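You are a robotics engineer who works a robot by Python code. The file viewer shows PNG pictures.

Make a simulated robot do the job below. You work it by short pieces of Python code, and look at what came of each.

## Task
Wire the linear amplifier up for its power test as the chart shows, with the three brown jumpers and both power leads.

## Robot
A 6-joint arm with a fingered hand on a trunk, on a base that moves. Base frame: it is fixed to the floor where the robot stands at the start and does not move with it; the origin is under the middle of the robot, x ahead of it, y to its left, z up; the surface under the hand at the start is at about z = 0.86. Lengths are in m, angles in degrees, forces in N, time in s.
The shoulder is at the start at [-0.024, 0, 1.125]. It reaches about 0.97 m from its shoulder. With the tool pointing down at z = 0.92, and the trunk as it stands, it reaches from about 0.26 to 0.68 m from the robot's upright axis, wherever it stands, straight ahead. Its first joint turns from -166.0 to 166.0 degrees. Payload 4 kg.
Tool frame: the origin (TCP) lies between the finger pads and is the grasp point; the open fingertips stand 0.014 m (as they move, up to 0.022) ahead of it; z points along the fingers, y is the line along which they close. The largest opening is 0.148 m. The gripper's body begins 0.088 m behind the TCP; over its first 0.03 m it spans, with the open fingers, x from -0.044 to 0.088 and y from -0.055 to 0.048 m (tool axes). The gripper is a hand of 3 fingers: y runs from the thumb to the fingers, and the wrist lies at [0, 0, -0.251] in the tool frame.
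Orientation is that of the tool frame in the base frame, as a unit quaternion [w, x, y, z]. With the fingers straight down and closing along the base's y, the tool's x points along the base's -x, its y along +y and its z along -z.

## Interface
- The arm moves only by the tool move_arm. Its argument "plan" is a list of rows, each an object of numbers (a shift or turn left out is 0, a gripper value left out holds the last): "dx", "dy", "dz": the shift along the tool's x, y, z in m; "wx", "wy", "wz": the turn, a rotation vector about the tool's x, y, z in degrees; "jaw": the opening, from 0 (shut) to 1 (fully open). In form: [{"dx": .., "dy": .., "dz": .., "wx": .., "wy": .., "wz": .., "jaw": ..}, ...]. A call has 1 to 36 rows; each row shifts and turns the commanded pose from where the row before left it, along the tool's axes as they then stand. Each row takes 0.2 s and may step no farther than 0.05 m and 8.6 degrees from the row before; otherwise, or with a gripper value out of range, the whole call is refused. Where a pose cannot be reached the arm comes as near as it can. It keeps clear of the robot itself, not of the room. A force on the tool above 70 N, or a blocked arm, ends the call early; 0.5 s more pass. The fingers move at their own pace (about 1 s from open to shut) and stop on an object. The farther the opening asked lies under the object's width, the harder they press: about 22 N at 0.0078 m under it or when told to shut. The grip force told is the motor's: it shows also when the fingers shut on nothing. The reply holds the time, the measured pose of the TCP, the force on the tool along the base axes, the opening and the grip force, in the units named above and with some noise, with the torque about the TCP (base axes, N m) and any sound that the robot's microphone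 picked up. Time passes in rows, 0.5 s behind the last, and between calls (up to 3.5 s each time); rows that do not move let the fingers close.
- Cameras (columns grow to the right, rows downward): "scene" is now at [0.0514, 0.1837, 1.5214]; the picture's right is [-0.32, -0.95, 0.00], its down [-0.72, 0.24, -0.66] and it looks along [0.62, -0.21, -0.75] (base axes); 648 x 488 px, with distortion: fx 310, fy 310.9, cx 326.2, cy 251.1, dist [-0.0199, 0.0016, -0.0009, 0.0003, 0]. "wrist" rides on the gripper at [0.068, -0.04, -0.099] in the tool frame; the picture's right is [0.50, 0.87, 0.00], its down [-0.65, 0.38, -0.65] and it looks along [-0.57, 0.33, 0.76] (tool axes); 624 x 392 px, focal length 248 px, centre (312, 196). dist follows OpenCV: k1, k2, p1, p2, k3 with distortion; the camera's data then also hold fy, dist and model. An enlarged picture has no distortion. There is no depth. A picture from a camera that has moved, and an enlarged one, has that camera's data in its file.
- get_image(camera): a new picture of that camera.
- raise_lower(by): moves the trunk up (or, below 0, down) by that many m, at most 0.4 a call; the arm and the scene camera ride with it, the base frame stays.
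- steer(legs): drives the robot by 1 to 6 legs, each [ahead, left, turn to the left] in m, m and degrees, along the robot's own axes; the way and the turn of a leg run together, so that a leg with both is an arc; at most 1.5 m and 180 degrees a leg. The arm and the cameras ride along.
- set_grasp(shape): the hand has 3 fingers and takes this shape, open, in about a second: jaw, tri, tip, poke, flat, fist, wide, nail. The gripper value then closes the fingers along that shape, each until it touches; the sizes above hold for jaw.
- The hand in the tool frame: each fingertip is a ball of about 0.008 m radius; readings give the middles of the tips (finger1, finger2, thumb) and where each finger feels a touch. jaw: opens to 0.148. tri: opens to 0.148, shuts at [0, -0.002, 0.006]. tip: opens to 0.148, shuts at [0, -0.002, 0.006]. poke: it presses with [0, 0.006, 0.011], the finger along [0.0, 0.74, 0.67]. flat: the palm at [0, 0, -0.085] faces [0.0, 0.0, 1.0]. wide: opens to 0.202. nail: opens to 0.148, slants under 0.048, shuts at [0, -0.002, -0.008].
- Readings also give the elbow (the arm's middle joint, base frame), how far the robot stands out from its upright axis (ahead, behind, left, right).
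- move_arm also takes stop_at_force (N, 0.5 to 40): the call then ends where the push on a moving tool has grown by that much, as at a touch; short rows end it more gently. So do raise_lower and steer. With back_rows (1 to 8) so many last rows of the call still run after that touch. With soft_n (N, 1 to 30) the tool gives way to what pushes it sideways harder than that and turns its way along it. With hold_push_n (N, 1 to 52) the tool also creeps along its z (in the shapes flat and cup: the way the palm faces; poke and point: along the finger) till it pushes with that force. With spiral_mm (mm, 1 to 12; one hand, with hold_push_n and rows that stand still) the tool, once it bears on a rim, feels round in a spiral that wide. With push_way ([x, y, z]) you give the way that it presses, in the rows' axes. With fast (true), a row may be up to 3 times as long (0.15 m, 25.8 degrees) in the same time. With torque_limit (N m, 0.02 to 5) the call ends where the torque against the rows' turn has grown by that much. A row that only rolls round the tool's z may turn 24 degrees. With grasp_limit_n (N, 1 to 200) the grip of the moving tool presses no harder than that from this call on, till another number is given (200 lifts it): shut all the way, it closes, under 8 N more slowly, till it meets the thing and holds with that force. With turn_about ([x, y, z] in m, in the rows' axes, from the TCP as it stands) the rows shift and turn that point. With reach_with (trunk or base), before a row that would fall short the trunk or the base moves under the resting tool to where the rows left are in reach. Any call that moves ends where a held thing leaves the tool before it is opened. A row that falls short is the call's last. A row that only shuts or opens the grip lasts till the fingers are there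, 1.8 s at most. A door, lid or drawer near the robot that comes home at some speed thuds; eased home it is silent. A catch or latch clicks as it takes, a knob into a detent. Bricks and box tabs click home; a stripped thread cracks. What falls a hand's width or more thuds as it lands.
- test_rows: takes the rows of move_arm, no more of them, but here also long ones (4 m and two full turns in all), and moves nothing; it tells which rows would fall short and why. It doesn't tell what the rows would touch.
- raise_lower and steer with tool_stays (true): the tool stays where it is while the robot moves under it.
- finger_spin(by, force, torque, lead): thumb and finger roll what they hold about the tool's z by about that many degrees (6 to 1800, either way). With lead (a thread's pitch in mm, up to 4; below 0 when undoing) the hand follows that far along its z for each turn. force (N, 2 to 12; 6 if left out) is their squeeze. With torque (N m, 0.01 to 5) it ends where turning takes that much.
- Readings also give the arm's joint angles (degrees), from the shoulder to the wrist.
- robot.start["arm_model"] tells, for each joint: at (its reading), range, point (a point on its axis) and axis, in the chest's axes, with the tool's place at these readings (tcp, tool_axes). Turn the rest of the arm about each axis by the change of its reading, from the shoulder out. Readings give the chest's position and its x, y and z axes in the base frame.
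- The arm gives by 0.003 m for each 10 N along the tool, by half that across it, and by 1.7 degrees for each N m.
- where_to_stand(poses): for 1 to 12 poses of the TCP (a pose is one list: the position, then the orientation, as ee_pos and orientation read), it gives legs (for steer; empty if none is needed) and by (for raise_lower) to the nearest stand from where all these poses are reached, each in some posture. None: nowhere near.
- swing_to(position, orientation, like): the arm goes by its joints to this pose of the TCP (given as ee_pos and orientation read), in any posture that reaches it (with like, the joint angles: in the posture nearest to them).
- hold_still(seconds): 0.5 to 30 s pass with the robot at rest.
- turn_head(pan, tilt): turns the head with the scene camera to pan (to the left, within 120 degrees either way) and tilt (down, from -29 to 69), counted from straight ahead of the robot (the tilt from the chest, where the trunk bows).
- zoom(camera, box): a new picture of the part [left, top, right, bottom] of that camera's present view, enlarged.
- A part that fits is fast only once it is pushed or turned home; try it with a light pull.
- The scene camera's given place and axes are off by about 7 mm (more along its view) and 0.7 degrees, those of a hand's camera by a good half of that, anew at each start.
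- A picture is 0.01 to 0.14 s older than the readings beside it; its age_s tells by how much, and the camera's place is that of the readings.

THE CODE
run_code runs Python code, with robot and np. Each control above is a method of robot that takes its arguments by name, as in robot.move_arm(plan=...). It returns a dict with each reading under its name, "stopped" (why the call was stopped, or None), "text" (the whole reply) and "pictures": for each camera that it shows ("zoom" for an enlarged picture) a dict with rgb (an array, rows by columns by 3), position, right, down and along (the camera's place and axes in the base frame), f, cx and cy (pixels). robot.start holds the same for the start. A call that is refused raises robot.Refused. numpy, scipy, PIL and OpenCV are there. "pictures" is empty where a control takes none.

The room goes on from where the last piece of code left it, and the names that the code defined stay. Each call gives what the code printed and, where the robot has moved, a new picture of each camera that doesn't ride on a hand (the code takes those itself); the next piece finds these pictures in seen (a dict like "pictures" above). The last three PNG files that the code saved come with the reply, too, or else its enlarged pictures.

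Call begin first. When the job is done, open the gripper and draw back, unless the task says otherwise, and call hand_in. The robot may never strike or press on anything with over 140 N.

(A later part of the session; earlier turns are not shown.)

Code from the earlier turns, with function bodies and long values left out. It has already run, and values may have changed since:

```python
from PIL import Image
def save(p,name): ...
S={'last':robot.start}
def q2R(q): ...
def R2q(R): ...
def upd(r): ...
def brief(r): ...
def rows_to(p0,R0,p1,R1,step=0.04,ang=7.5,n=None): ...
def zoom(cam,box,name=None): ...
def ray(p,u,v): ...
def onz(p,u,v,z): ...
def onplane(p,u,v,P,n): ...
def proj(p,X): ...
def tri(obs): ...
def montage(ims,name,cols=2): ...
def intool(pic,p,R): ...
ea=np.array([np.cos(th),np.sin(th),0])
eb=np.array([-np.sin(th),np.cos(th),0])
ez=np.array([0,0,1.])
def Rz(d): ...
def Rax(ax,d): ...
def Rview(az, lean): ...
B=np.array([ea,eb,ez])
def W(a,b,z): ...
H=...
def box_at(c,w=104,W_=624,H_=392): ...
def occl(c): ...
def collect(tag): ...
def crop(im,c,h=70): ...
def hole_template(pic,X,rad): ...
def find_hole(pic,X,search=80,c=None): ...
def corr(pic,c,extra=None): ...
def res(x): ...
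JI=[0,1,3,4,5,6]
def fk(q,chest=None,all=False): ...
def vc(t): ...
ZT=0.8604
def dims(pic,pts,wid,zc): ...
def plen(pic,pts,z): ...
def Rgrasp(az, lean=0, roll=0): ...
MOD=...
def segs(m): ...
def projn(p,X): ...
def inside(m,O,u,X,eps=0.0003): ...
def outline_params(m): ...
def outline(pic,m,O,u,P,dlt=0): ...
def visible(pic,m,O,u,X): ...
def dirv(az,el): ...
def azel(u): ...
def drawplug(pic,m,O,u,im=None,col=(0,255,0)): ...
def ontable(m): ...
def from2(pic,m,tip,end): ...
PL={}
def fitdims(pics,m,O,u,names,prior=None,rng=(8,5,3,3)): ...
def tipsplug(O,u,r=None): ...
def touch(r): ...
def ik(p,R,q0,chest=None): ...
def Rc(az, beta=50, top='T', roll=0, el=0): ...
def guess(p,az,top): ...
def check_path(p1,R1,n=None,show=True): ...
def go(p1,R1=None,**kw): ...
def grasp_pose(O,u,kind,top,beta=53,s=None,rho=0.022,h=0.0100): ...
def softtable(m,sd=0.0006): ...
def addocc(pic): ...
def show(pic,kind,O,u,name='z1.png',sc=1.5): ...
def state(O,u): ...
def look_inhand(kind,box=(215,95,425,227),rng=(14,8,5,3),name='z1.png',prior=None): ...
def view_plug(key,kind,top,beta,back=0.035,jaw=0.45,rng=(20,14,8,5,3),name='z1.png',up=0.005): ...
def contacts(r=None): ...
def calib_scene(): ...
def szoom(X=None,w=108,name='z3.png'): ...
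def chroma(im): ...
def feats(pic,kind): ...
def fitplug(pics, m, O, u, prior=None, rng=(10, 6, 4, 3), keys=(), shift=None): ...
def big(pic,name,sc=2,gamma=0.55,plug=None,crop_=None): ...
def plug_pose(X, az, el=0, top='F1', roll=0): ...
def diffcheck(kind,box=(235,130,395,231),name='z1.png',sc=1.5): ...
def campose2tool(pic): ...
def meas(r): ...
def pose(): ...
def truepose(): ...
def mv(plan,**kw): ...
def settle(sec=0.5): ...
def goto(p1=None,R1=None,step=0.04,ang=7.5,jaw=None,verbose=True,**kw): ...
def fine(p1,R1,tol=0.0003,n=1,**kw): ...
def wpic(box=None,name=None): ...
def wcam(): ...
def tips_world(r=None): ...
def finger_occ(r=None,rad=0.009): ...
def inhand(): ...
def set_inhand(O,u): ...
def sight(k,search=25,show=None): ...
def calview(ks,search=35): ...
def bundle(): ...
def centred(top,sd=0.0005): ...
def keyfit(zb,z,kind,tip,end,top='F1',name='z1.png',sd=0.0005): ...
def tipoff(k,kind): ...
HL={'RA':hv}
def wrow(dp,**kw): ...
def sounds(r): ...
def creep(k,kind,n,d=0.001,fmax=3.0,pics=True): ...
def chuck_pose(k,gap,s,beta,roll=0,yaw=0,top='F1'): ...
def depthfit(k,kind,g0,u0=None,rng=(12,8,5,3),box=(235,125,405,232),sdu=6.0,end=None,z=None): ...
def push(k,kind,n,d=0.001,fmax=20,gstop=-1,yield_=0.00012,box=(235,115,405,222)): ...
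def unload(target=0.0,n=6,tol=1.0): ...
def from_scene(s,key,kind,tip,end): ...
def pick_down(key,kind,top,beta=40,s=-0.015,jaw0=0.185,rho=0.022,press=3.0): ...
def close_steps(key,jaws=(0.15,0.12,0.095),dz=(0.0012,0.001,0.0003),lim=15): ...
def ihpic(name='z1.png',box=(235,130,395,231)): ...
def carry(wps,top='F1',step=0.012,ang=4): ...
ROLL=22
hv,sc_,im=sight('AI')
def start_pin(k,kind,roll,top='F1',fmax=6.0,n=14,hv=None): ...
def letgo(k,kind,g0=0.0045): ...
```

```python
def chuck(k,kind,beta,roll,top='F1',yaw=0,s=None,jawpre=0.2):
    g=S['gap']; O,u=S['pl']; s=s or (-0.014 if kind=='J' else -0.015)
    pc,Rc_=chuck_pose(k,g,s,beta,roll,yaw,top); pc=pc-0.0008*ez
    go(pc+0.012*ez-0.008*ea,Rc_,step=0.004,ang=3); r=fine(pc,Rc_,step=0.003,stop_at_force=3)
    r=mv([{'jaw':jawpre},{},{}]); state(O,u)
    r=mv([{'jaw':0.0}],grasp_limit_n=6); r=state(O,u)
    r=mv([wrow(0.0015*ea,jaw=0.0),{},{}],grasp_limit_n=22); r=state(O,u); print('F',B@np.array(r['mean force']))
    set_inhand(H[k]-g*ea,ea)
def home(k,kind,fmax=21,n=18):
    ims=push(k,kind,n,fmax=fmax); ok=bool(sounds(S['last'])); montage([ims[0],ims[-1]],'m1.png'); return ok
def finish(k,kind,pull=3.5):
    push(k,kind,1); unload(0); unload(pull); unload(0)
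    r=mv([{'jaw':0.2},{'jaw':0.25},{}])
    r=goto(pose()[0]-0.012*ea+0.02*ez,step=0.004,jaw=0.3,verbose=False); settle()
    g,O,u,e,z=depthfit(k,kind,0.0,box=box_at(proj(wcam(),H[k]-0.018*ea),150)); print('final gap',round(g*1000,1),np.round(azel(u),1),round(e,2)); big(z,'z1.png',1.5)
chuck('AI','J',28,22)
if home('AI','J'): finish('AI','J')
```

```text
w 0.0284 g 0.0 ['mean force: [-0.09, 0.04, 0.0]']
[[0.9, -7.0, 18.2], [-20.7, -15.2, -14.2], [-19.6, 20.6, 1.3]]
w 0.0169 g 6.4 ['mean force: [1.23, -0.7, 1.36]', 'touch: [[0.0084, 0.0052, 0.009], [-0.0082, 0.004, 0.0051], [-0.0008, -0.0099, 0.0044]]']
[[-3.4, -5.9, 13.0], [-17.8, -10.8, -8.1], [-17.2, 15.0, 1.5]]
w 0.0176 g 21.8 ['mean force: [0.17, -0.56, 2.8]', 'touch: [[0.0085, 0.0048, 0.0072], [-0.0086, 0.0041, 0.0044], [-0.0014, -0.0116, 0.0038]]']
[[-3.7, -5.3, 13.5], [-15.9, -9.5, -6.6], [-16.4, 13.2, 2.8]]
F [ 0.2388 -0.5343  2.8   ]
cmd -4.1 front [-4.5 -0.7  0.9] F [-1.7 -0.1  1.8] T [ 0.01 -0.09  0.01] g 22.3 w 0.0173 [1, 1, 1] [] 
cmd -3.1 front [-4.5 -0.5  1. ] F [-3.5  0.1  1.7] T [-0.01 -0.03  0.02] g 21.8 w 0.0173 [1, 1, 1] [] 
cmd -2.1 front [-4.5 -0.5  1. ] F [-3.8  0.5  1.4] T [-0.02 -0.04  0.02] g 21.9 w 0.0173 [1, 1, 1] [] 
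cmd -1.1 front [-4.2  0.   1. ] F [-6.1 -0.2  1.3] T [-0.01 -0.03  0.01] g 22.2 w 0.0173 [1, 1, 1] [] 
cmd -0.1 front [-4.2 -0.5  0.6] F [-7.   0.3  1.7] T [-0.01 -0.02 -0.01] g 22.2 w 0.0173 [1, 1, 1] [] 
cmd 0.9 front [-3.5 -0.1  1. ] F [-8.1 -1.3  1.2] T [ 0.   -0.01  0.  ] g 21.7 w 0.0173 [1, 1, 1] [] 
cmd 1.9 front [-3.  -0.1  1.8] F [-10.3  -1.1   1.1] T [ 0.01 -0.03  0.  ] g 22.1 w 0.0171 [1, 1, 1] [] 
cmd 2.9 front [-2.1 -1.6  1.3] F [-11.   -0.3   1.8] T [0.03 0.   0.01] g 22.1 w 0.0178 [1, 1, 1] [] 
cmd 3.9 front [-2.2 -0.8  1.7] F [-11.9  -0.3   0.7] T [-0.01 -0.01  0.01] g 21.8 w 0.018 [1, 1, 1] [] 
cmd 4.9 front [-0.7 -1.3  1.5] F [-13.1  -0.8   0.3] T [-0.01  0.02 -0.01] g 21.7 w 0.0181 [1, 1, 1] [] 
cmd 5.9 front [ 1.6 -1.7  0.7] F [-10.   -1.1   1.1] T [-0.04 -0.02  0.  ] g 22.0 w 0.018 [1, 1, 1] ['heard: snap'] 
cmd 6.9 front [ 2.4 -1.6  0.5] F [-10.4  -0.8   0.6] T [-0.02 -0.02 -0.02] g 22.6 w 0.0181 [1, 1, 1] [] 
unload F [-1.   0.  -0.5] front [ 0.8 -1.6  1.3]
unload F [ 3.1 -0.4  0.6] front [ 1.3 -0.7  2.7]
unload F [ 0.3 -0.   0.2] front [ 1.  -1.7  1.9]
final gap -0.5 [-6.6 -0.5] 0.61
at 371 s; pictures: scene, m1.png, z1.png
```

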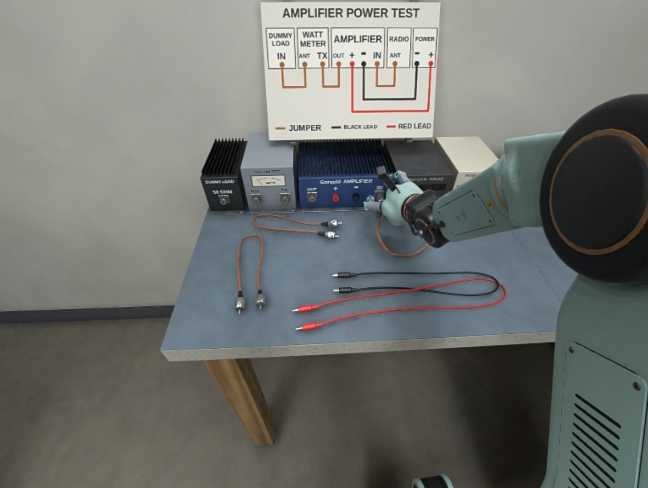

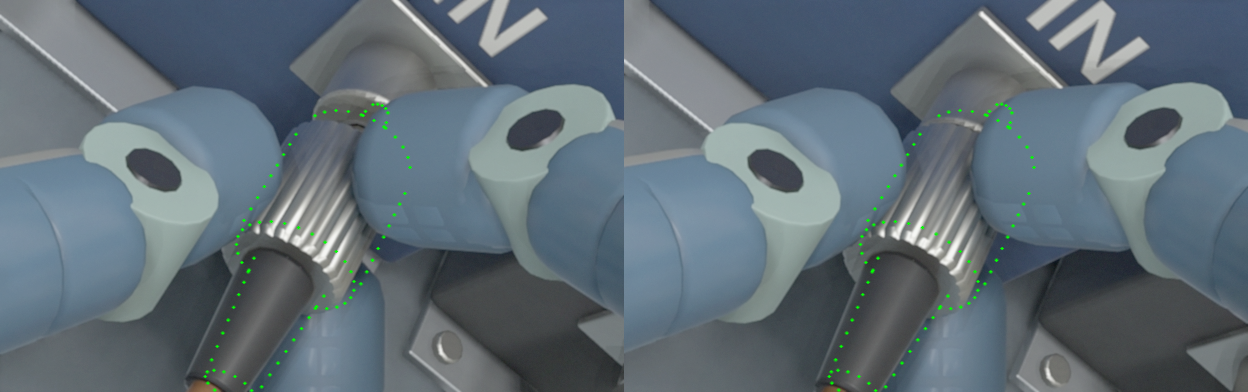

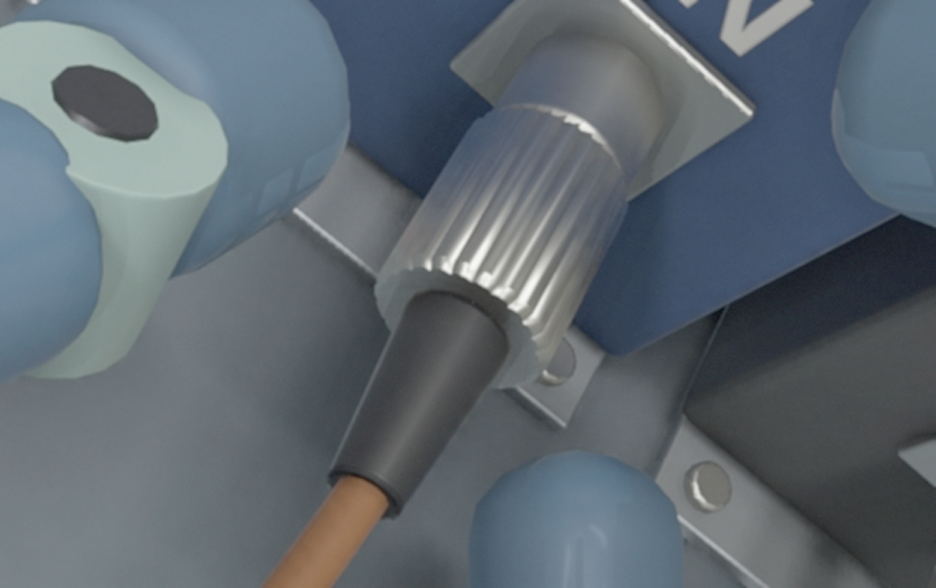

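```python
go(pose()[0]-0.03*ea+0.06*ez,step=0.015)
go([0.58,-0.06,1.02],Rc(20,55,'F1',10),step=0.025,ang=6)
go([0.56,-0.06,1.04],Rc(30,90,'F1',0),step=0.025,ang=6); settle(); print(S['last']['joint angles'])
s=szoom(np.array([0.58,0.19,0.87]),w=170,name=None); sb=big(s,'z3.png',2,gamma=0.8)
```

```text
[6.5, 24.1, 0.0, 52.8, 1.3, 90.9, 23.9]
at 377 s; pictures: scene, z3.png
```

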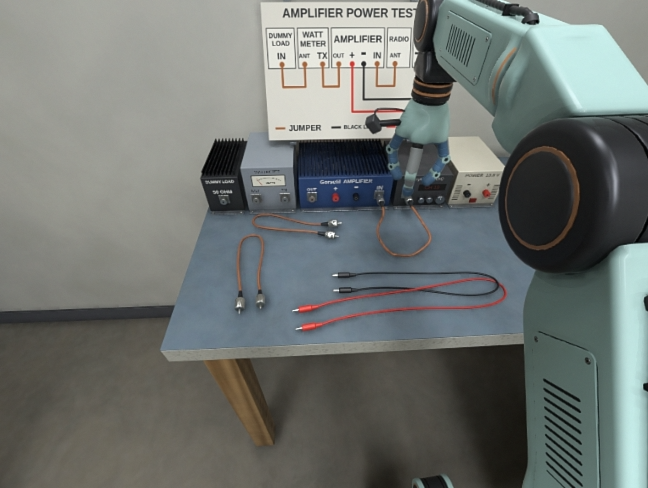

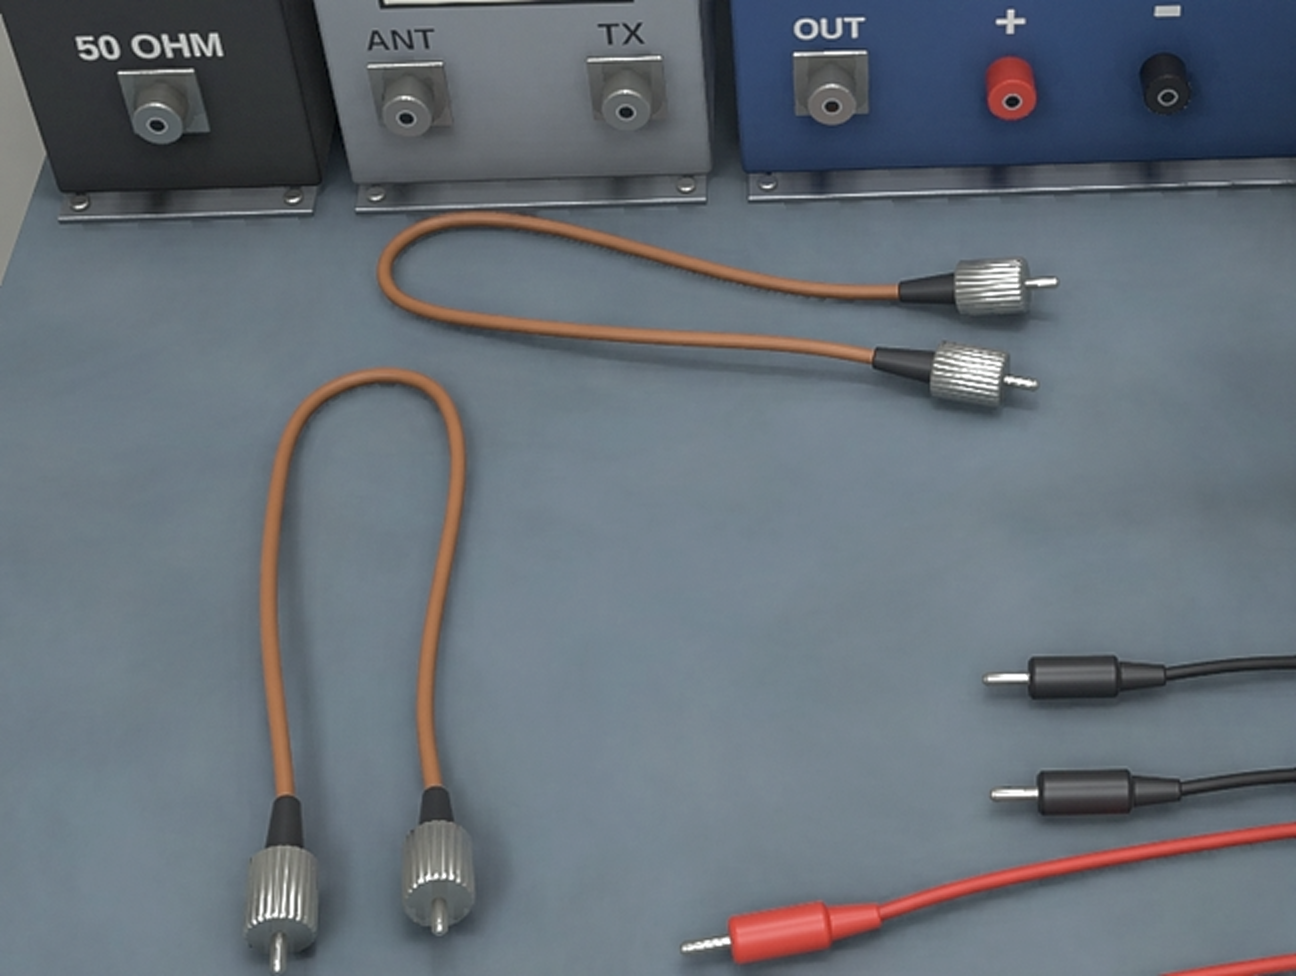

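```python
for c_ in [(490,270),(490,218),(490,325),(385,272),(620,290),(465,450),(425,700),(390,375)]: print(c_,onz(sb,*c_,ZT+0.003))
r=upd(robot.set_grasp(shape='poke')); print(r['text'])
r=mv([{'jaw':0.0},{},{}]); print(r['fingertips'],r['width'])
szoom(pose()[0]+[0,0,0.04],w=140); wpic(name='z1.png');
```

```text
(490, 270) [0.6976 0.2326 0.8634]
(490, 218) [0.7252 0.2312 0.8634]
(490, 325) [0.6699 0.234  0.8634]
(385, 272) [0.7026 0.2668 0.8634]
(620, 290) [0.68   0.1912 0.8634]
(465, 450) [0.613  0.2445 0.8634]
(425, 700) [0.5151 0.2597 0.8634]
(390, 375) [0.6513 0.2663 0.8634]
t: 378.7
ee_pos: [0.5591, -0.0583, 1.0402]
orientation: [0.002, 0.867, 0.498, 0.002]
contact_force: [0.1, -0.5, -0.1]
wrist_torque: [0.01, -0.02, -0.02]
width: 0.0001
grip_force: 0.0
shape: poke
fingertips: [[0.0143, 0.0086, -0.0307], [-0.0139, 0.0086, -0.0294], [-0.0003, 0.0045, 0.0039]]
joint angles: [6.5, 24.1, 0.0, 52.8, 1.3, 90.9, 23.9]
elbow: [0.2194, -0.0183, 1.2463]
trunk travel left (down, up): [-0.115, 0.202]
robot x, y, heading: [-0.0015, 0.0, 0.3]
stands out: [0.631, 0.317, 0.348, 0.26]
chest position: [-0.0634, 0.0001, 0.9728]
chest axes: [[0.9778, 0.0, -0.2095], [0.0, 1.0, 0.0], [0.2095, 0.0, 0.9778]]
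head pan, tilt: [-10.1, 44.9]
[[0.0166, 0.0088, -0.0319], [-0.0155, 0.009, -0.0326], [0.0005, 0.0001, 0.0064]] 0.0001
at 380 s; pictures: scene, z3.png, z1.png
```

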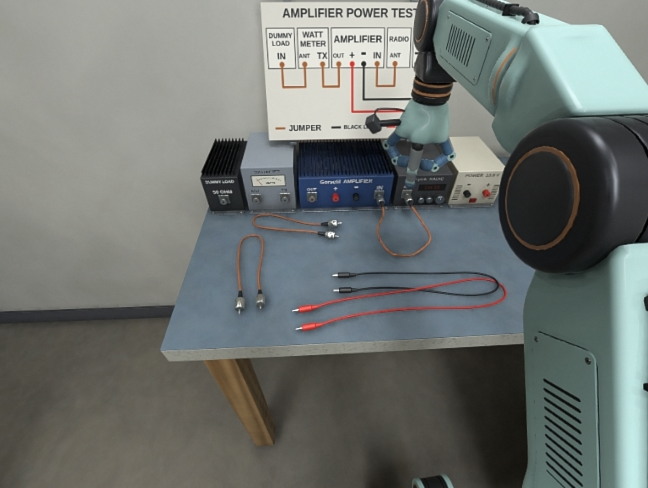

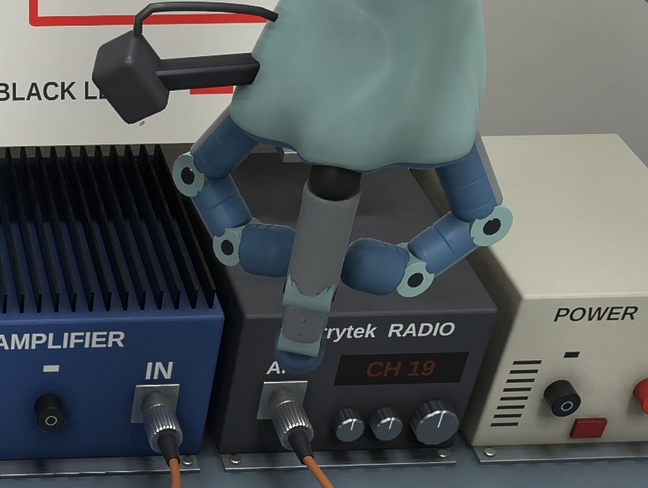

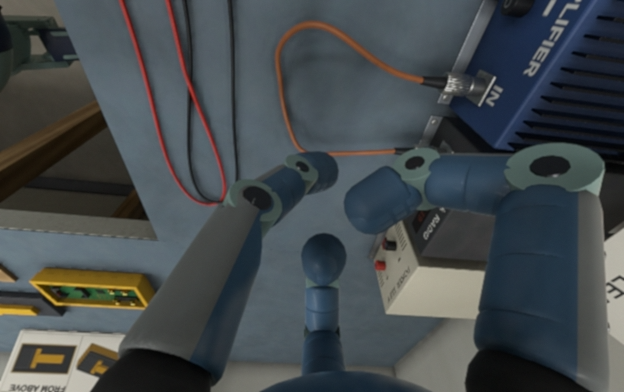

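```python
go([0.56,0.05,1.04],Rc(-120,90,'T'),step=0.03)
go([0.58,0.15,1.02],Rc(-40,85,'T'),step=0.03)
Rh=Rc(0,60,'T')
def tip_to(X,R): return np.array(X)-R@np.array([0,0,0.0064])
go(tip_to([0.66,0.225,0.95],Rh),Rh,step=0.025); r=fine(tip_to([0.695,0.228,0.885],Rh),Rh,step=0.012); print(r['joint angles'])
for i in range(18):
    r=mv([wrow([0,0,-0.001 if i>3 else -0.0025]),{},{}])
    if r['mean force'][2]>1.2: break
print(tips_world()[2],r['mean force'],r.get('touch'))
mv([wrow([0,0,0.001])]); zt_=tips_world()[2][2]
wpic(name='z1.png')
for X in [(0.64,0.215),(0.56,0.205)]:
    r=go(tip_to([X[0],X[1],zt_],Rh),Rh,step=0.005,stop_at_force=5); brief(r)
wpic(name='z2.png'); szoom(np.array([0.58,0.16,0.87]),w=170);
```

```text
[-22.3, 36.9, 0.0, 61.2, -21.6, 44.1, -147.1]
[0.6948 0.2269 0.8677] [-0.78, 0.02, 3.68] [None, None, [-0.0004, 0.0008, 0.0155]]
t 401.8 pos [0.635, 0.2129, 0.8739] q [0.183, -0.682, 0.684, -0.184] F [1.0, 1.2, 3.3] T [0.01, -0.03, 0.01] w 0.0001 g 0.1 stop None
    ['touch: [-, -, [-0.0003, 0.0018, 0.015]]', "joints allow a turn about the tool's z of: [310.0, -30.0]"]
t 405.7 pos [0.5555, 0.2035, 0.8739] q [0.182, -0.682, 0.685, -0.183] F [1.0, -0.5, 1.5] T [0.0, -0.04, 0.01] w 0.0001 g 0.2 stop None
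    ['touch: [-, -, [-0.0003, 0.0019, 0.0151]]', "joints allow a turn about the tool's z of: [300.0, -40.0]"]
at 406 s; pictures: scene, z1.png, z2.png, z3.png
```

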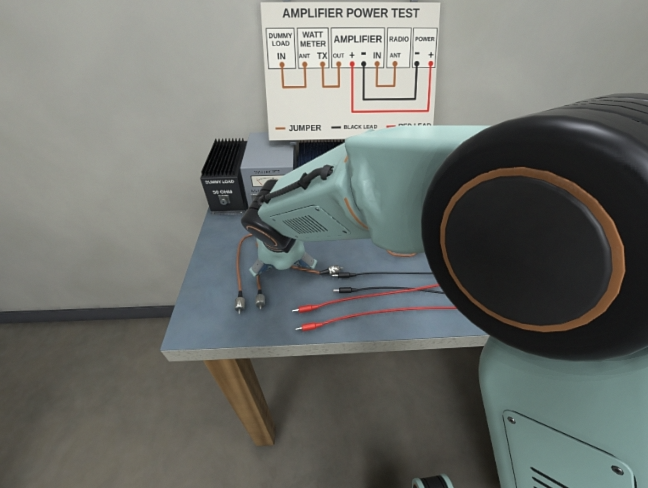

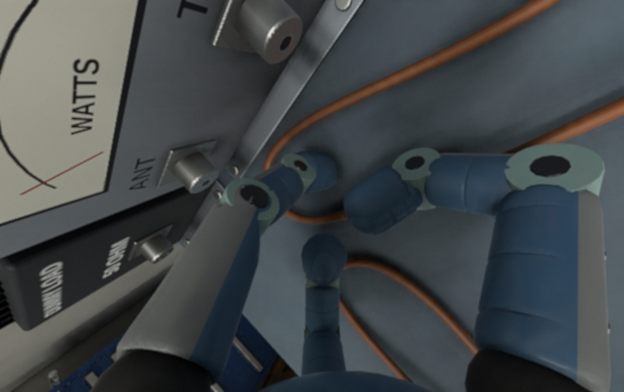

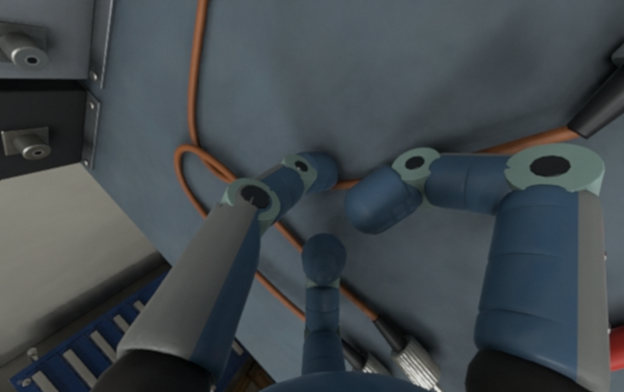

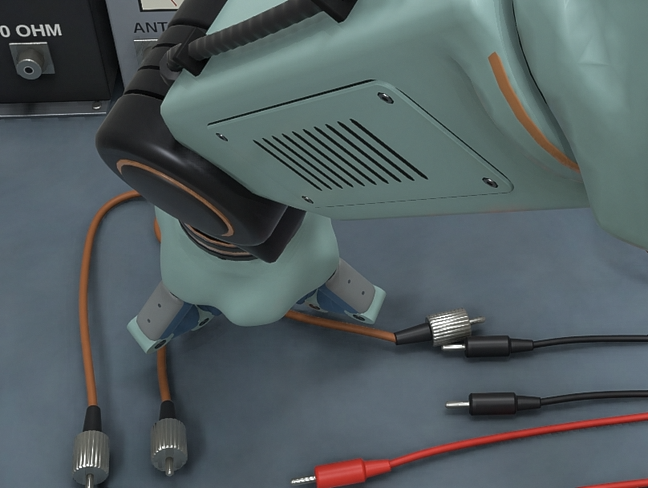

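```python
go(pose()[0]+[0.004,0,0.03],step=0.008); go(pose()[0]+[0,0,0.08],step=0.02)
go([0.55,-0.05,1.05],Rc(-40,80,'T'),step=0.03); settle()
s=szoom(np.array([0.58,0.17,0.87]),w=180,name=None); sb=big(s,'z3.png',2,gamma=0.8)
```

```text
at 411 s; pictures: scene, z3.png
```

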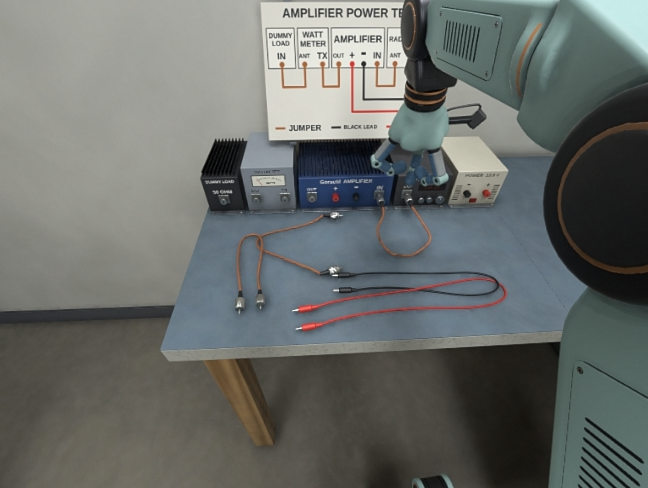

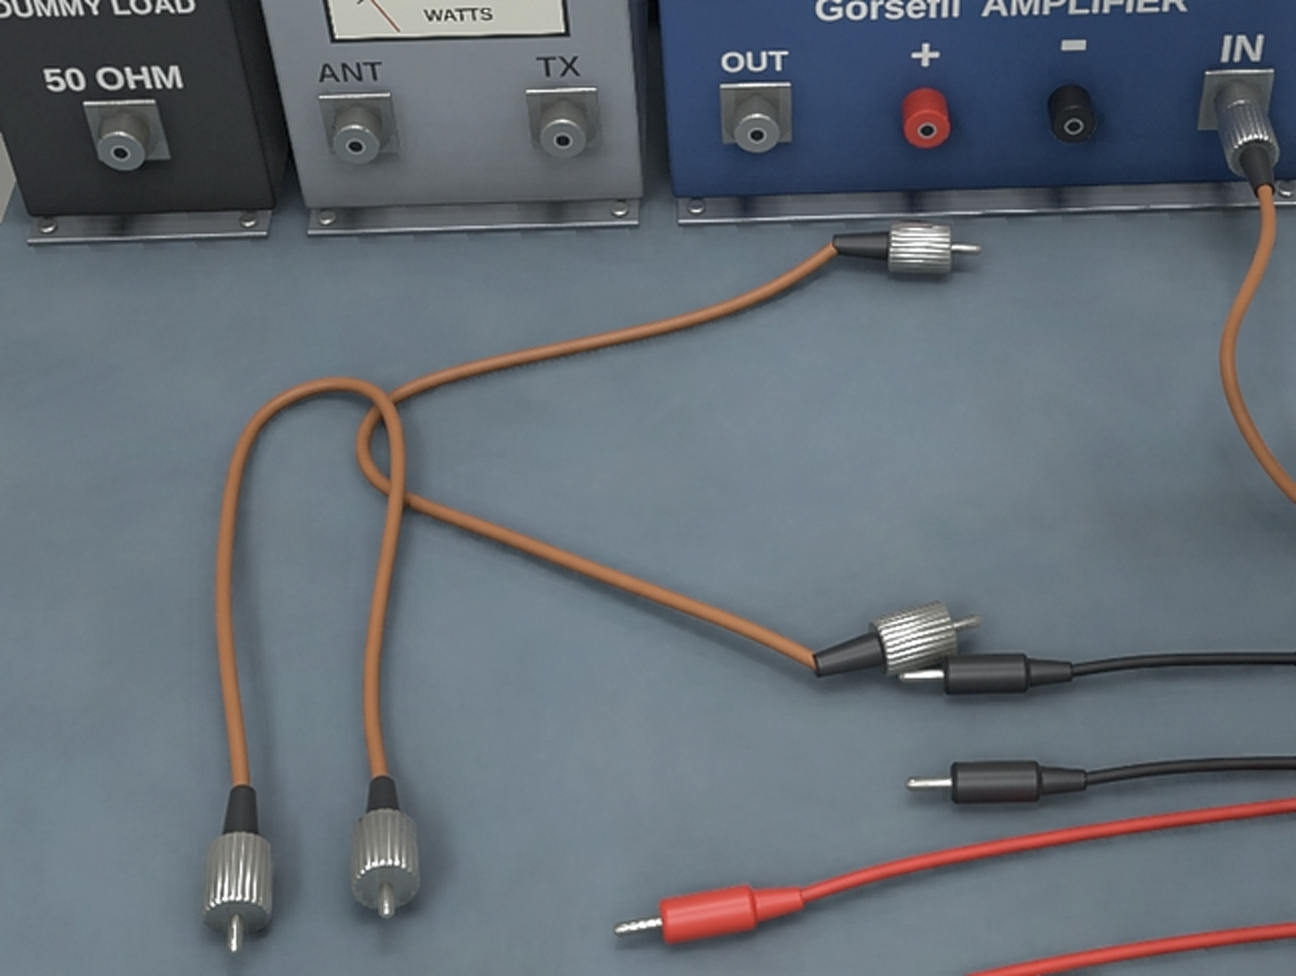

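```python
for c_ in [(835,245),(800,272),(760,293),(700,315),(600,342),(500,365),(817,664),(700,612)]: X=onz(sb,*c_,ZT+0.003); print(c_,X,B@X)
def reach(O,az,top,beta=40):
    p,R=grasp_pose(np.array([O[0],O[1],0.869]),dirv(az,0),'J',top,beta,s=-0.015); out=[]
    for dz in (0,0.05):
        q,e=ik(p+[0,0,dz],R,guess(p,az,top)); out.append((np.round(q[JI]).tolist(),round(e,1)))
    print(O,az,top,out)
for O,az in [((0.60,0.06),-70),((0.60,0.06),-90),((0.57,0.06),-90),((0.55,0.095),-90),((0.52,0.095),-90)]:
    reach(O,az,'T')
```

```text
(835, 245) [0.6976 0.0897 0.8634] [0.6809 0.1764 0.8634]
(800, 272) [0.6848 0.1046 0.8634] [0.6663 0.1896 0.8634]
(760, 293) [0.6758 0.1203 0.8634] [0.6554 0.2041 0.8634]
(700, 315) [0.6677 0.1426 0.8634] [0.6446 0.2252 0.8634]
(600, 342) [0.6596 0.1783 0.8634] [0.632  0.2595 0.8634]
(500, 365) [0.6537 0.2128 0.8634] [0.6219 0.2931 0.8634]
(817, 664) [0.5039 0.1296 0.8634] [0.4837 0.1917 0.8634]
(700, 612) [0.5306 0.1611 0.8634] [0.5062 0.2263 0.8634]
(0.6, 0.06) -70 T [([-25.0, 37.0, 73.0, -57.0, 76.0, -61.0], 0.0), ([-26.0, 33.0, 70.0, -56.0, 80.0, -66.0], 0.0)]
(0.6, 0.06) -90 T [([-24.0, 50.0, 46.0, -50.0, 97.0, -61.0], 0.0), ([-24.0, 48.0, 42.0, -50.0, 101.0, -65.0], 0.0)]
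(0.57, 0.06) -90 T [([-25.0, 44.0, 59.0, -49.0, 93.0, -55.0], 0.0), ([-25.0, 41.0, 55.0, -49.0, 97.0, -59.0], 0.0)]
(0.55, 0.095) -90 T [([-28.0, 44.0, 60.0, -48.0, 95.0, -52.0], 0.0), ([-29.0, 41.0, 57.0, -48.0, 100.0, -56.0], 0.0)]
(0.52, 0.095) -90 T [([-30.0, 39.0, 69.0, -47.0, 93.0, -48.0], 0.0), ([-30.0, 36.0, 66.0, -47.0, 97.0, -52.0], 0.0)]
at 411 s; pictures: none, as the robot has not moved
```

```python
def hook(path,az=-7,beta=60,zclear=0.95,lift=0.0017):
    Rh=Rc(az,beta,'T'); x,y=path[0]; back=-dirv(az,0)
    go(tip_to(np.array([x,y,zclear])+0.02*back,Rh),Rh,step=0.025); r=fine(tip_to([x,y,0.88],Rh),Rh,step=0.012)
    for i in range(16):
        r=mv([wrow([0,0,-0.001 if i>2 else -0.002]),{},{}])
        if r['mean force'][2]>1.2: break
    print('down',tips_world()[2],r['mean force']); mv([wrow([0,0,lift])]); z0=pose()[0][2]
    for X in path[1:]:
        p=tip_to([X[0],X[1],0],Rh); p[2]=z0; r=go(p,Rh,step=0.004,stop_at_force=6); print(r['contact_force'],r['stopped'])
    d=np.array(path[-2])-np.array(path[-1]); d=d/np.linalg.norm(d)
    go(pose()[0]+[0.004*d[0],0.004*d[1],0.0],step=0.004); go(pose()[0]+[0,0,0.03],step=0.008); go(pose()[0]+[0,0,0.07],step=0.02)
hook([(0.688,0.128),(0.605,0.138)])
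go([0.55,-0.05,1.05],Rc(-40,80,'T'),step=0.03); settle()
s=szoom(np.array([0.58,0.17,0.87]),w=180,name=None); sb=big(s,'z3.png',2,gamma=0.8)
```

```text
down [0.6879 0.128  0.868 ] [-0.05, 0.46, 1.26]
[0.8, -0.9, -0.1] None
at 434 s; pictures: scene, z3.png
```

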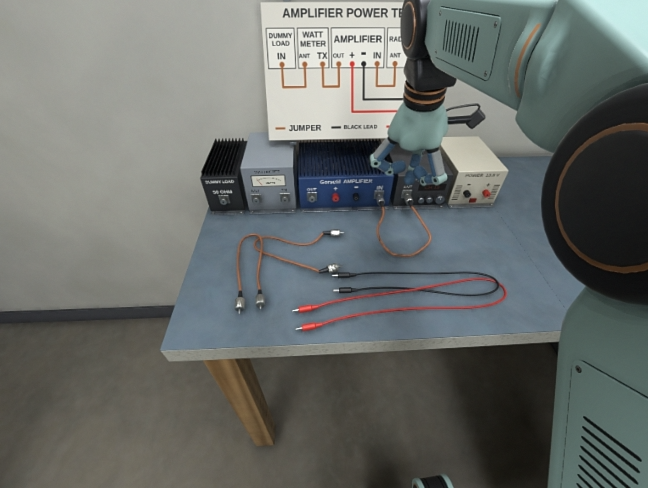

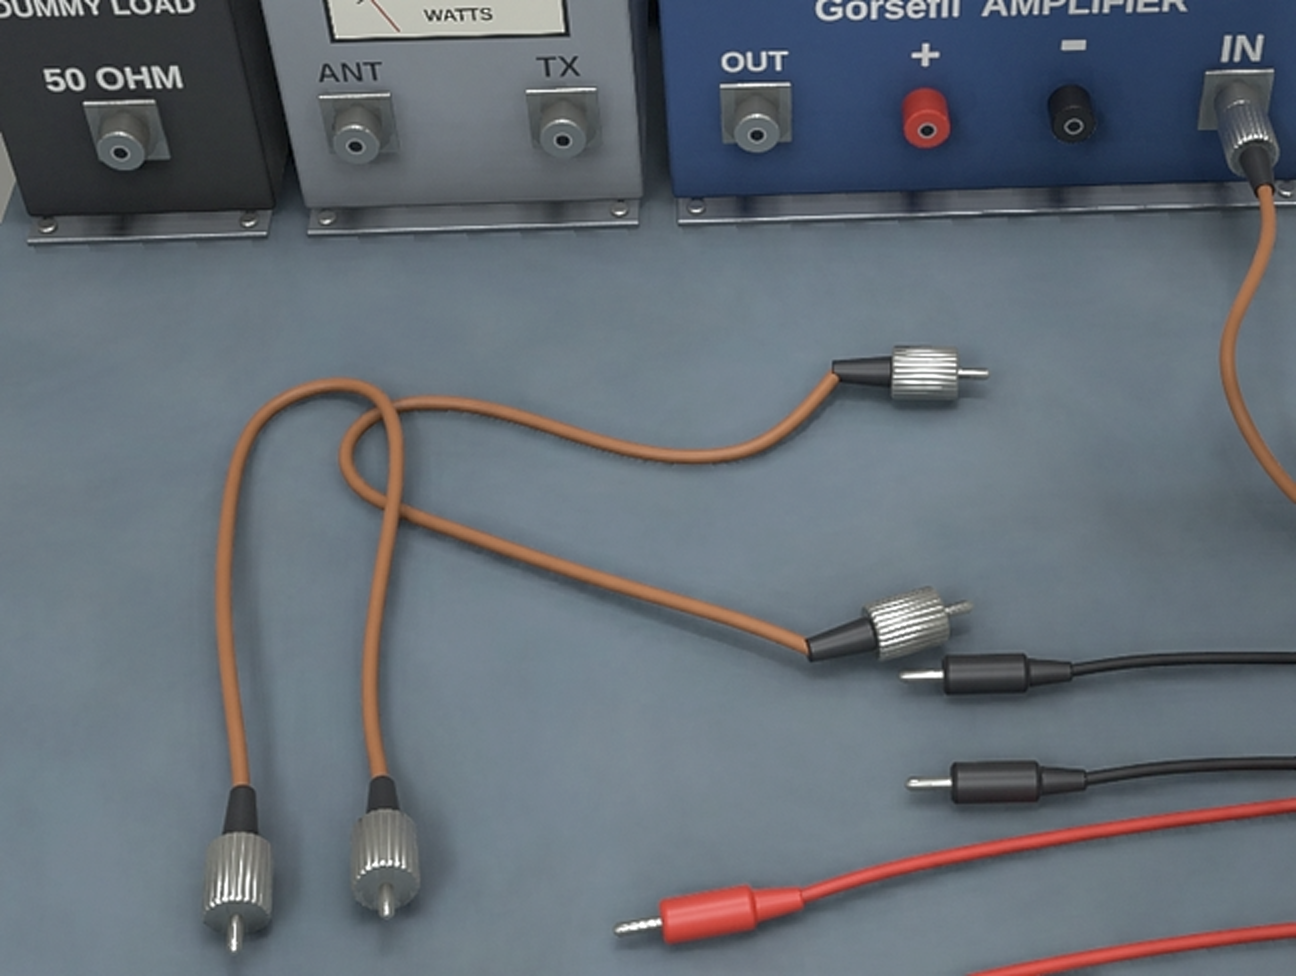

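```python
def sc2(c,s_=2): return ((c[0]+.5)/s_-.5,(c[1]+.5)/s_-.5)
from_scene(s,'J1a','J',sc2((989,374)),sc2((833,371))); from_scene(s,'J1b','J',sc2((973,606)),sc2((808,650)))
O,u=PL['J1a']; reach(O[:2],azel(u)[0],'T'); reach(O[:2]-[0.03,0],azel(u)[0],'T')
```

```text
J1a [0.6166 0.0627 0.8693] [-98.6  -2.4] 0.0522 0.13
J1b [0.5118 0.091  0.8693] [-80.3  -0.1] 0.0526 0.05
[0.6166 0.0627] -98.59072900404738 T [([-23.0, 67.0, 12.0, -51.0, 111.0, -69.0], 7.5), ([-23.0, 63.0, 12.0, -52.0, 113.0, -72.0], 11.9)]
[0.5866 0.0627] -98.59072900404738 T [([-23.0, 55.0, 36.0, -47.0, 105.0, -59.0], 0.0), ([-24.0, 54.0, 29.0, -49.0, 111.0, -64.0], 0.0)]
at 434 s; pictures: none, as the robot has not moved
```

```python
def turn_plug(key,kind,az_new,X_new=None,az_hand=None,view=True,lift=0.003,flip=False):
    m=MOD[kind]; O,u=PL[key]; az=azel(u)[0] if az_hand is None else az_hand
    Rg=Rgrasp(az+(180 if flip else 0))
    def tcp_for(O,u):
        C=O-(m['L']/2+0.0005)*u; p=C+Rg@np.array([0,0.007,0]); p[2]=ZT+0.0158; return p
    p=tcp_for(O,u); go(p+[0,0,0.08],Rg,step=0.025,jaw=0.45); fine(p+[0,0,0.035],Rg,step=0.015)
    if view:
        z=addocc(wpic(box_at(proj(wcam(),O-0.015*u),170))); O,u,e=fitplug([z],m,O,u,softtable(m),rng=(16,12,8,5,3)); print(key,O,np.round(azel(u),1),round(e,2)); PL[key]=(O,u); show(z,kind,O,u,'z1.png',1)
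        az+=(azel(u)[0]-az+180)%360-180; Rg=Rgrasp(az+(180 if flip else 0)); p=tcp_for(O,u)
    mv([{'jaw':0.29 if kind=='J' else 0.25}]); fine(p+[0,0,0.02],Rg,step=0.01)
    r=goto(p,Rg,step=0.003,stop_at_force=4,verbose=False); 
    if r['stopped']: brief(r)
    mv([{'jaw':0.2}],grasp_limit_n=6); r=mv([wrow([0,0,-0.001],jaw=0.0),{},{}],grasp_limit_n=6); set_inhand(O,u); state(O,u)
    goto(pose()[0]+[0,0,lift],step=0.002,verbose=False)
    p0,R0=pose(); d=az_new-az; E=O-(m['L']+m['bl'])*u; En=E.copy()
    if X_new is not None: En[:2]=X_new
    n=max(2,int(abs(d)/25)+1)
    for t in np.linspace(0,1,n+1)[1:]:
        r=go(E+(En-E)*t+Rz(d*t)@(p0-E),Rz(d*t)@R0,step=0.008,ang=4)
        if r['stopped']: break
    goto(pose()[0]-[0,0,lift-0.001],step=0.002,verbose=False); state(*inhand()); PL[key]=inhand()
    mv([{'jaw':0.22},{'jaw':0.29},{},{}]); goto(pose()[0]+[0,0,0.03],step=0.008,verbose=False); settle()
    O,u=PL[key]; z=addocc(wpic(box_at(proj(wcam(),O-0.015*u),220))); show(z,kind,O,u,'z2.png',1)
r=upd(robot.set_grasp(shape='jaw'))
turn_plug('J1a','J',-35,X_new=[0.60,0.115])
```

```text
J1a [0.6159 0.0615 0.8692] [-102.2    1.3] 0.45
w 0.0209 g 5.1 ['mean force: [-0.03, 0.16, 0.04]', 'touch: [[0.011, 0.005, 0.0061], [-0.0107, 0.0054, 0.0059], [-0.0005, -0.0118, 0.0054]]']
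[[-27.2, 16.0, 0.2], [3.0, 15.8, -0.2], [-11.5, -11.5, 0.2]]
w 0.0217 g 6.5 ['mean force: [0.31, -0.02, -0.43]', 'touch: [[0.0108, 0.0036, 0.0049], [-0.0108, 0.0047, 0.0066], [0.0007, -0.0123, 0.0054]]']
[[-27.5, 14.6, 2.4], [2.9, 15.1, 0.7], [-11.9, -11.9, 0.7]]
at 460 s; pictures: scene, z1.png, z2.png
```

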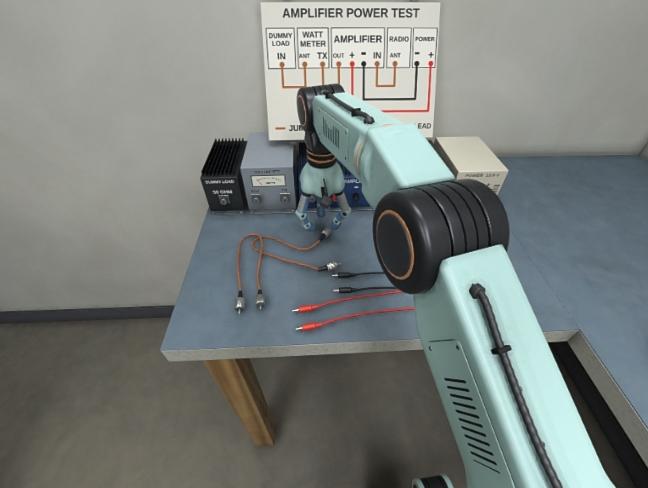

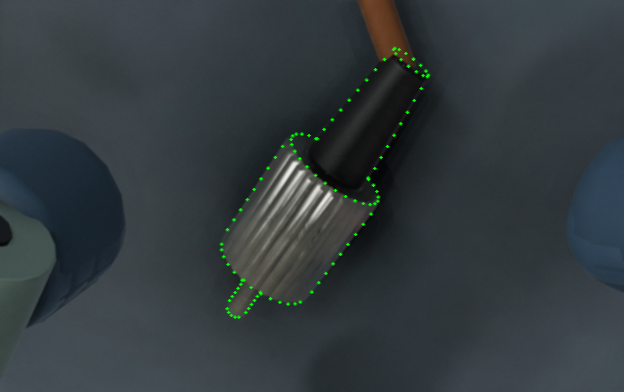

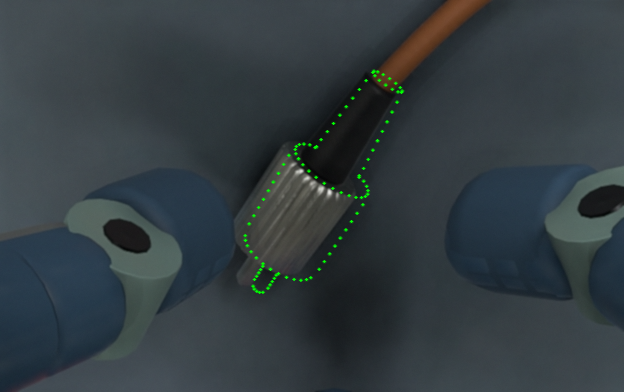

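```python
O,u=PL['J1a']; z=addocc(wpic(box_at(proj(wcam(),O-0.015*u),170))); O,u,e=fitplug([z],MOD['J'],O,u,softtable(MOD['J']),rng=(20,14,8,5,3)); PL['J1a']=(O,u); print(O,azel(u),e)
go(pose()[0]+[-0.02,0.01,0.06],step=0.02)
pg,Rg=grasp_pose(O,u,'J','T',40)
go(pg-Rg[:,2]*0.035+[0,0,0.06],Rc(azel(u)[0],70,'T'),step=0.025,ang=6,jaw=0.45); go(pg-Rg[:,2]*0.035+[0,0,0.04],Rg,step=0.025,ang=6)
z=view_plug('J1a','J','T',40,up=0.012,rng=(12,8,5,3),name='z2.png')
```

```text
[0.6332 0.0881 0.8691] [-38.4912   2.1381] 0.48752382196284444
J1a [0.6326 0.0891 0.8679] [-38.6911   1.2588] 0.42 [-27.6, 22.8, 0.0, 93.3, -70.7, 53.5, -69.8]
at 468 s; pictures: scene, z2.png
```

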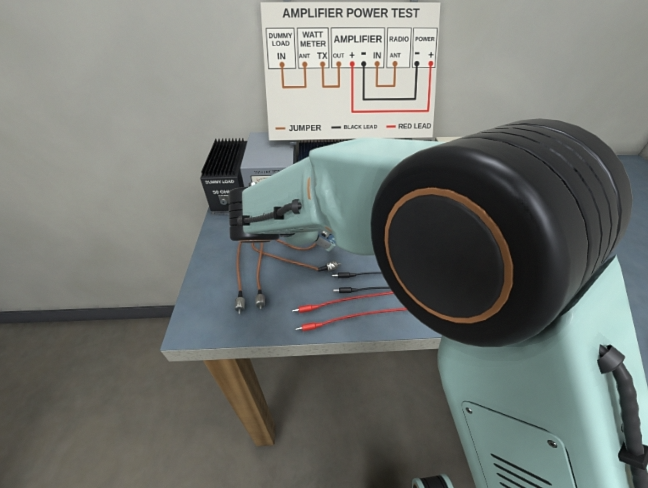

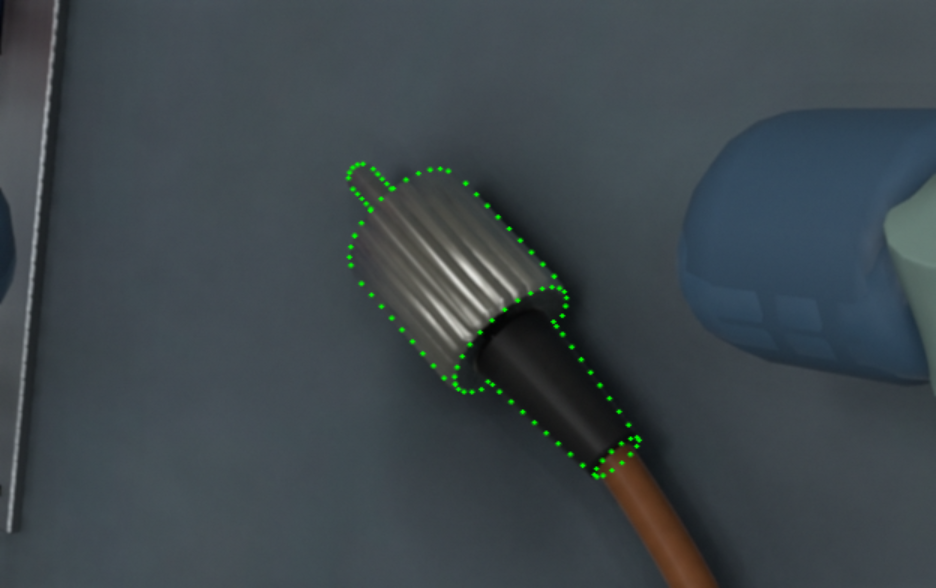

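```python
def lift_check(box):
    r=goto(pose()[0]+[0,0,0.008],step=0.002,verbose=False); state(*inhand()); settle(1.5)
    if r['stopped']: brief(r); return False
    r=goto(pose()[0]+[0,0,0.010],step=0.003,verbose=False); state(*inhand()); print(contacts()); ihpic(box=box)
    if r['stopped']: brief(r); return False
    return True
BOX={'F1':(235,130,395,231),'T':(240,130,400,231)}
pick_down('J1a','J','T'); close_steps('J1a'); lift_check(BOX['T'])
```

```text
w 0.028 g 0.2 ['mean force: [-0.01, -0.29, 5.35]', 'touch: [[0.0207, 0.017, 0.0109], [-0.0202, 0.0176, 0.0111], -]']
[[-16.7, -18.6, 0.2], [-16.2, 18.3, 0.4], [5.4, -0.4, 25.0]]
w 0.0237 g 0.0 ['mean force: [-0.25, 0.24, 0.44]', 'touch: [[0.0132, 0.0109, 0.0074], [-0.0124, 0.0095, 0.0064], -]']
[[-14.3, -15.6, 0.6], [-13.6, 16.0, 0.9], [2.6, -0.2, 19.5]]
w 0.0166 g 0.0 ['mean force: [0.24, -0.02, 4.5]', 'touch: [[0.0141, 0.0106, 0.009], [-0.0146, 0.0107, 0.0097], -]']
[[-15.0, -15.8, 0.8], [-14.4, 14.2, 1.2], [1.8, 0.1, 20.4]]
w 0.0161 g 5.7 ['mean force: [-0.19, 0.48, 2.55]', 'touch: [[0.0095, 0.0064, 0.0061], [-0.0078, 0.0045, 0.0066], [0.0002, -0.0077, 0.008]]']
[[-14.3, -13.9, 0.8], [-13.5, 14.6, 1.6], [-3.5, 0.6, 16.4]]
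w 0.0162 g 5.8 ['mean force: [0.0, 0.03, -0.21]', 'touch: [[0.0092, 0.0055, 0.0055], [-0.0078, 0.006, 0.006], [-0.0001, -0.0068, 0.0093]]']
[[-14.5, -13.8, 0.9], [-14.1, 15.1, 0.3], [-3.9, 1.0, 16.2]]
w 0.0156 g 8.0 ['mean force: [-0.08, 0.16, -0.12]', 'touch: [[0.0084, 0.0059, 0.005], [-0.008, 0.0046, 0.005], [-0.0002, -0.0063, 0.0072]]']
[[-14.7, -14.2, 1.9], [-14.2, 14.8, 2.7], [-4.4, 0.8, 15.9]]
[[-14.8, -7.7, 1.5], [-13.9, 8.7, 2.5], [-5.1, 0.9, 9.2]]
at 489 s; pictures: scene, z1.png
```

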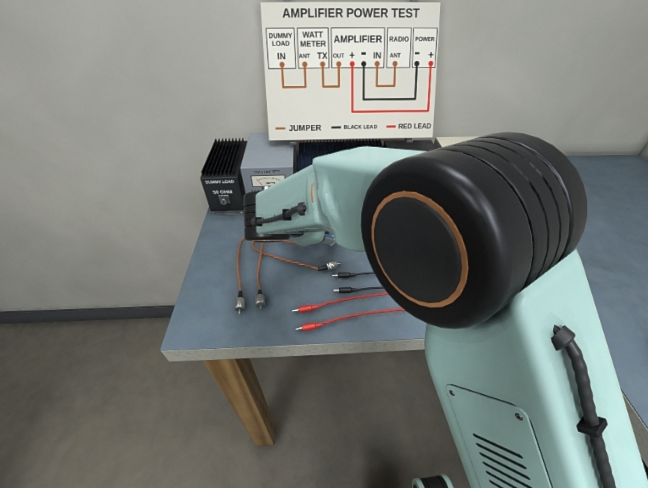

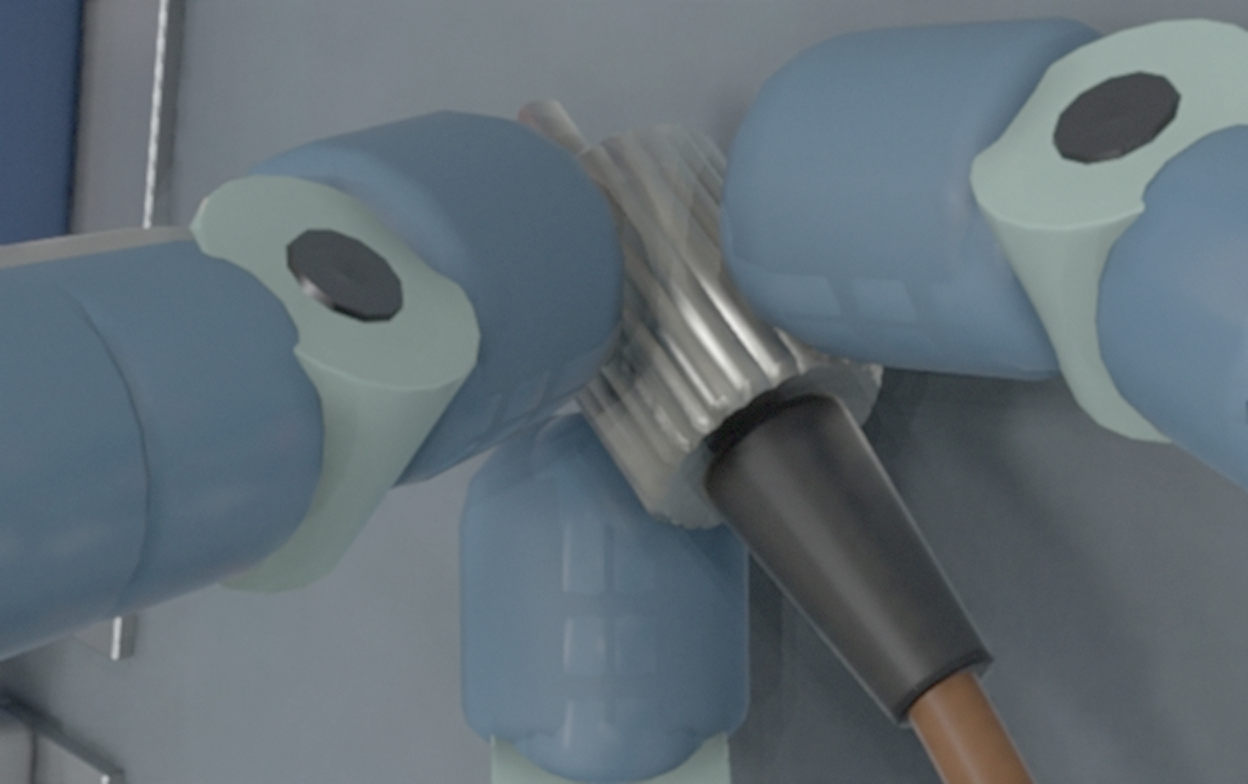

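```python
q=keyfit(S['zb'],S['z'],'J',(540,121),(946,690),top='T',name='z3.png')
ROLL=-5
carry([(W(0.625,0.21,0.905),-25,0),(H['WT']-0.04*ea-0.003*ez-0.005*eb,-7.2,ROLL)],top='T')
hv,sc_,im=sight('WT'); Image.fromarray(im).save('z2.png'); ihpic(box=BOX['T']);
```

```text
in hand [ 0.1 -2.9 18.9] [ 0.033 -0.596  0.802] azel [-40.6  -3.4] moved [ 1.6 -0.3 -1. ] e 0.43 [[-15.9, -15.2, 1.8], [-16.4, 13.8, 2.5], [-7.2, 0.1, 16.5]]
t 491.5 pos [0.6362, 0.1433, 0.913] q [0.261, -0.509, 0.733, -0.369] F [0.3, -0.5, -0.4] T [0.01, 0.0, 0.01] w 0.0145 g 0.0 stop stopped in row 3: the held thing left the tool; the commanded pose is now the measured one
    ['touch: [[0.0087, 0.0093, 0.0068], [-0.0089, 0.0082, 0.0069], -]', "joints allow a turn about the tool's z of: [240.0, -100.0]", 'stopped in row 3: the held thing left the tool; the commanded pose is now the measured one']
sight WT score 1 occ True offset [-0.   -2.62 -2.67]
at 492 s; pictures: scene, z3.png, z2.png, z1.png
```

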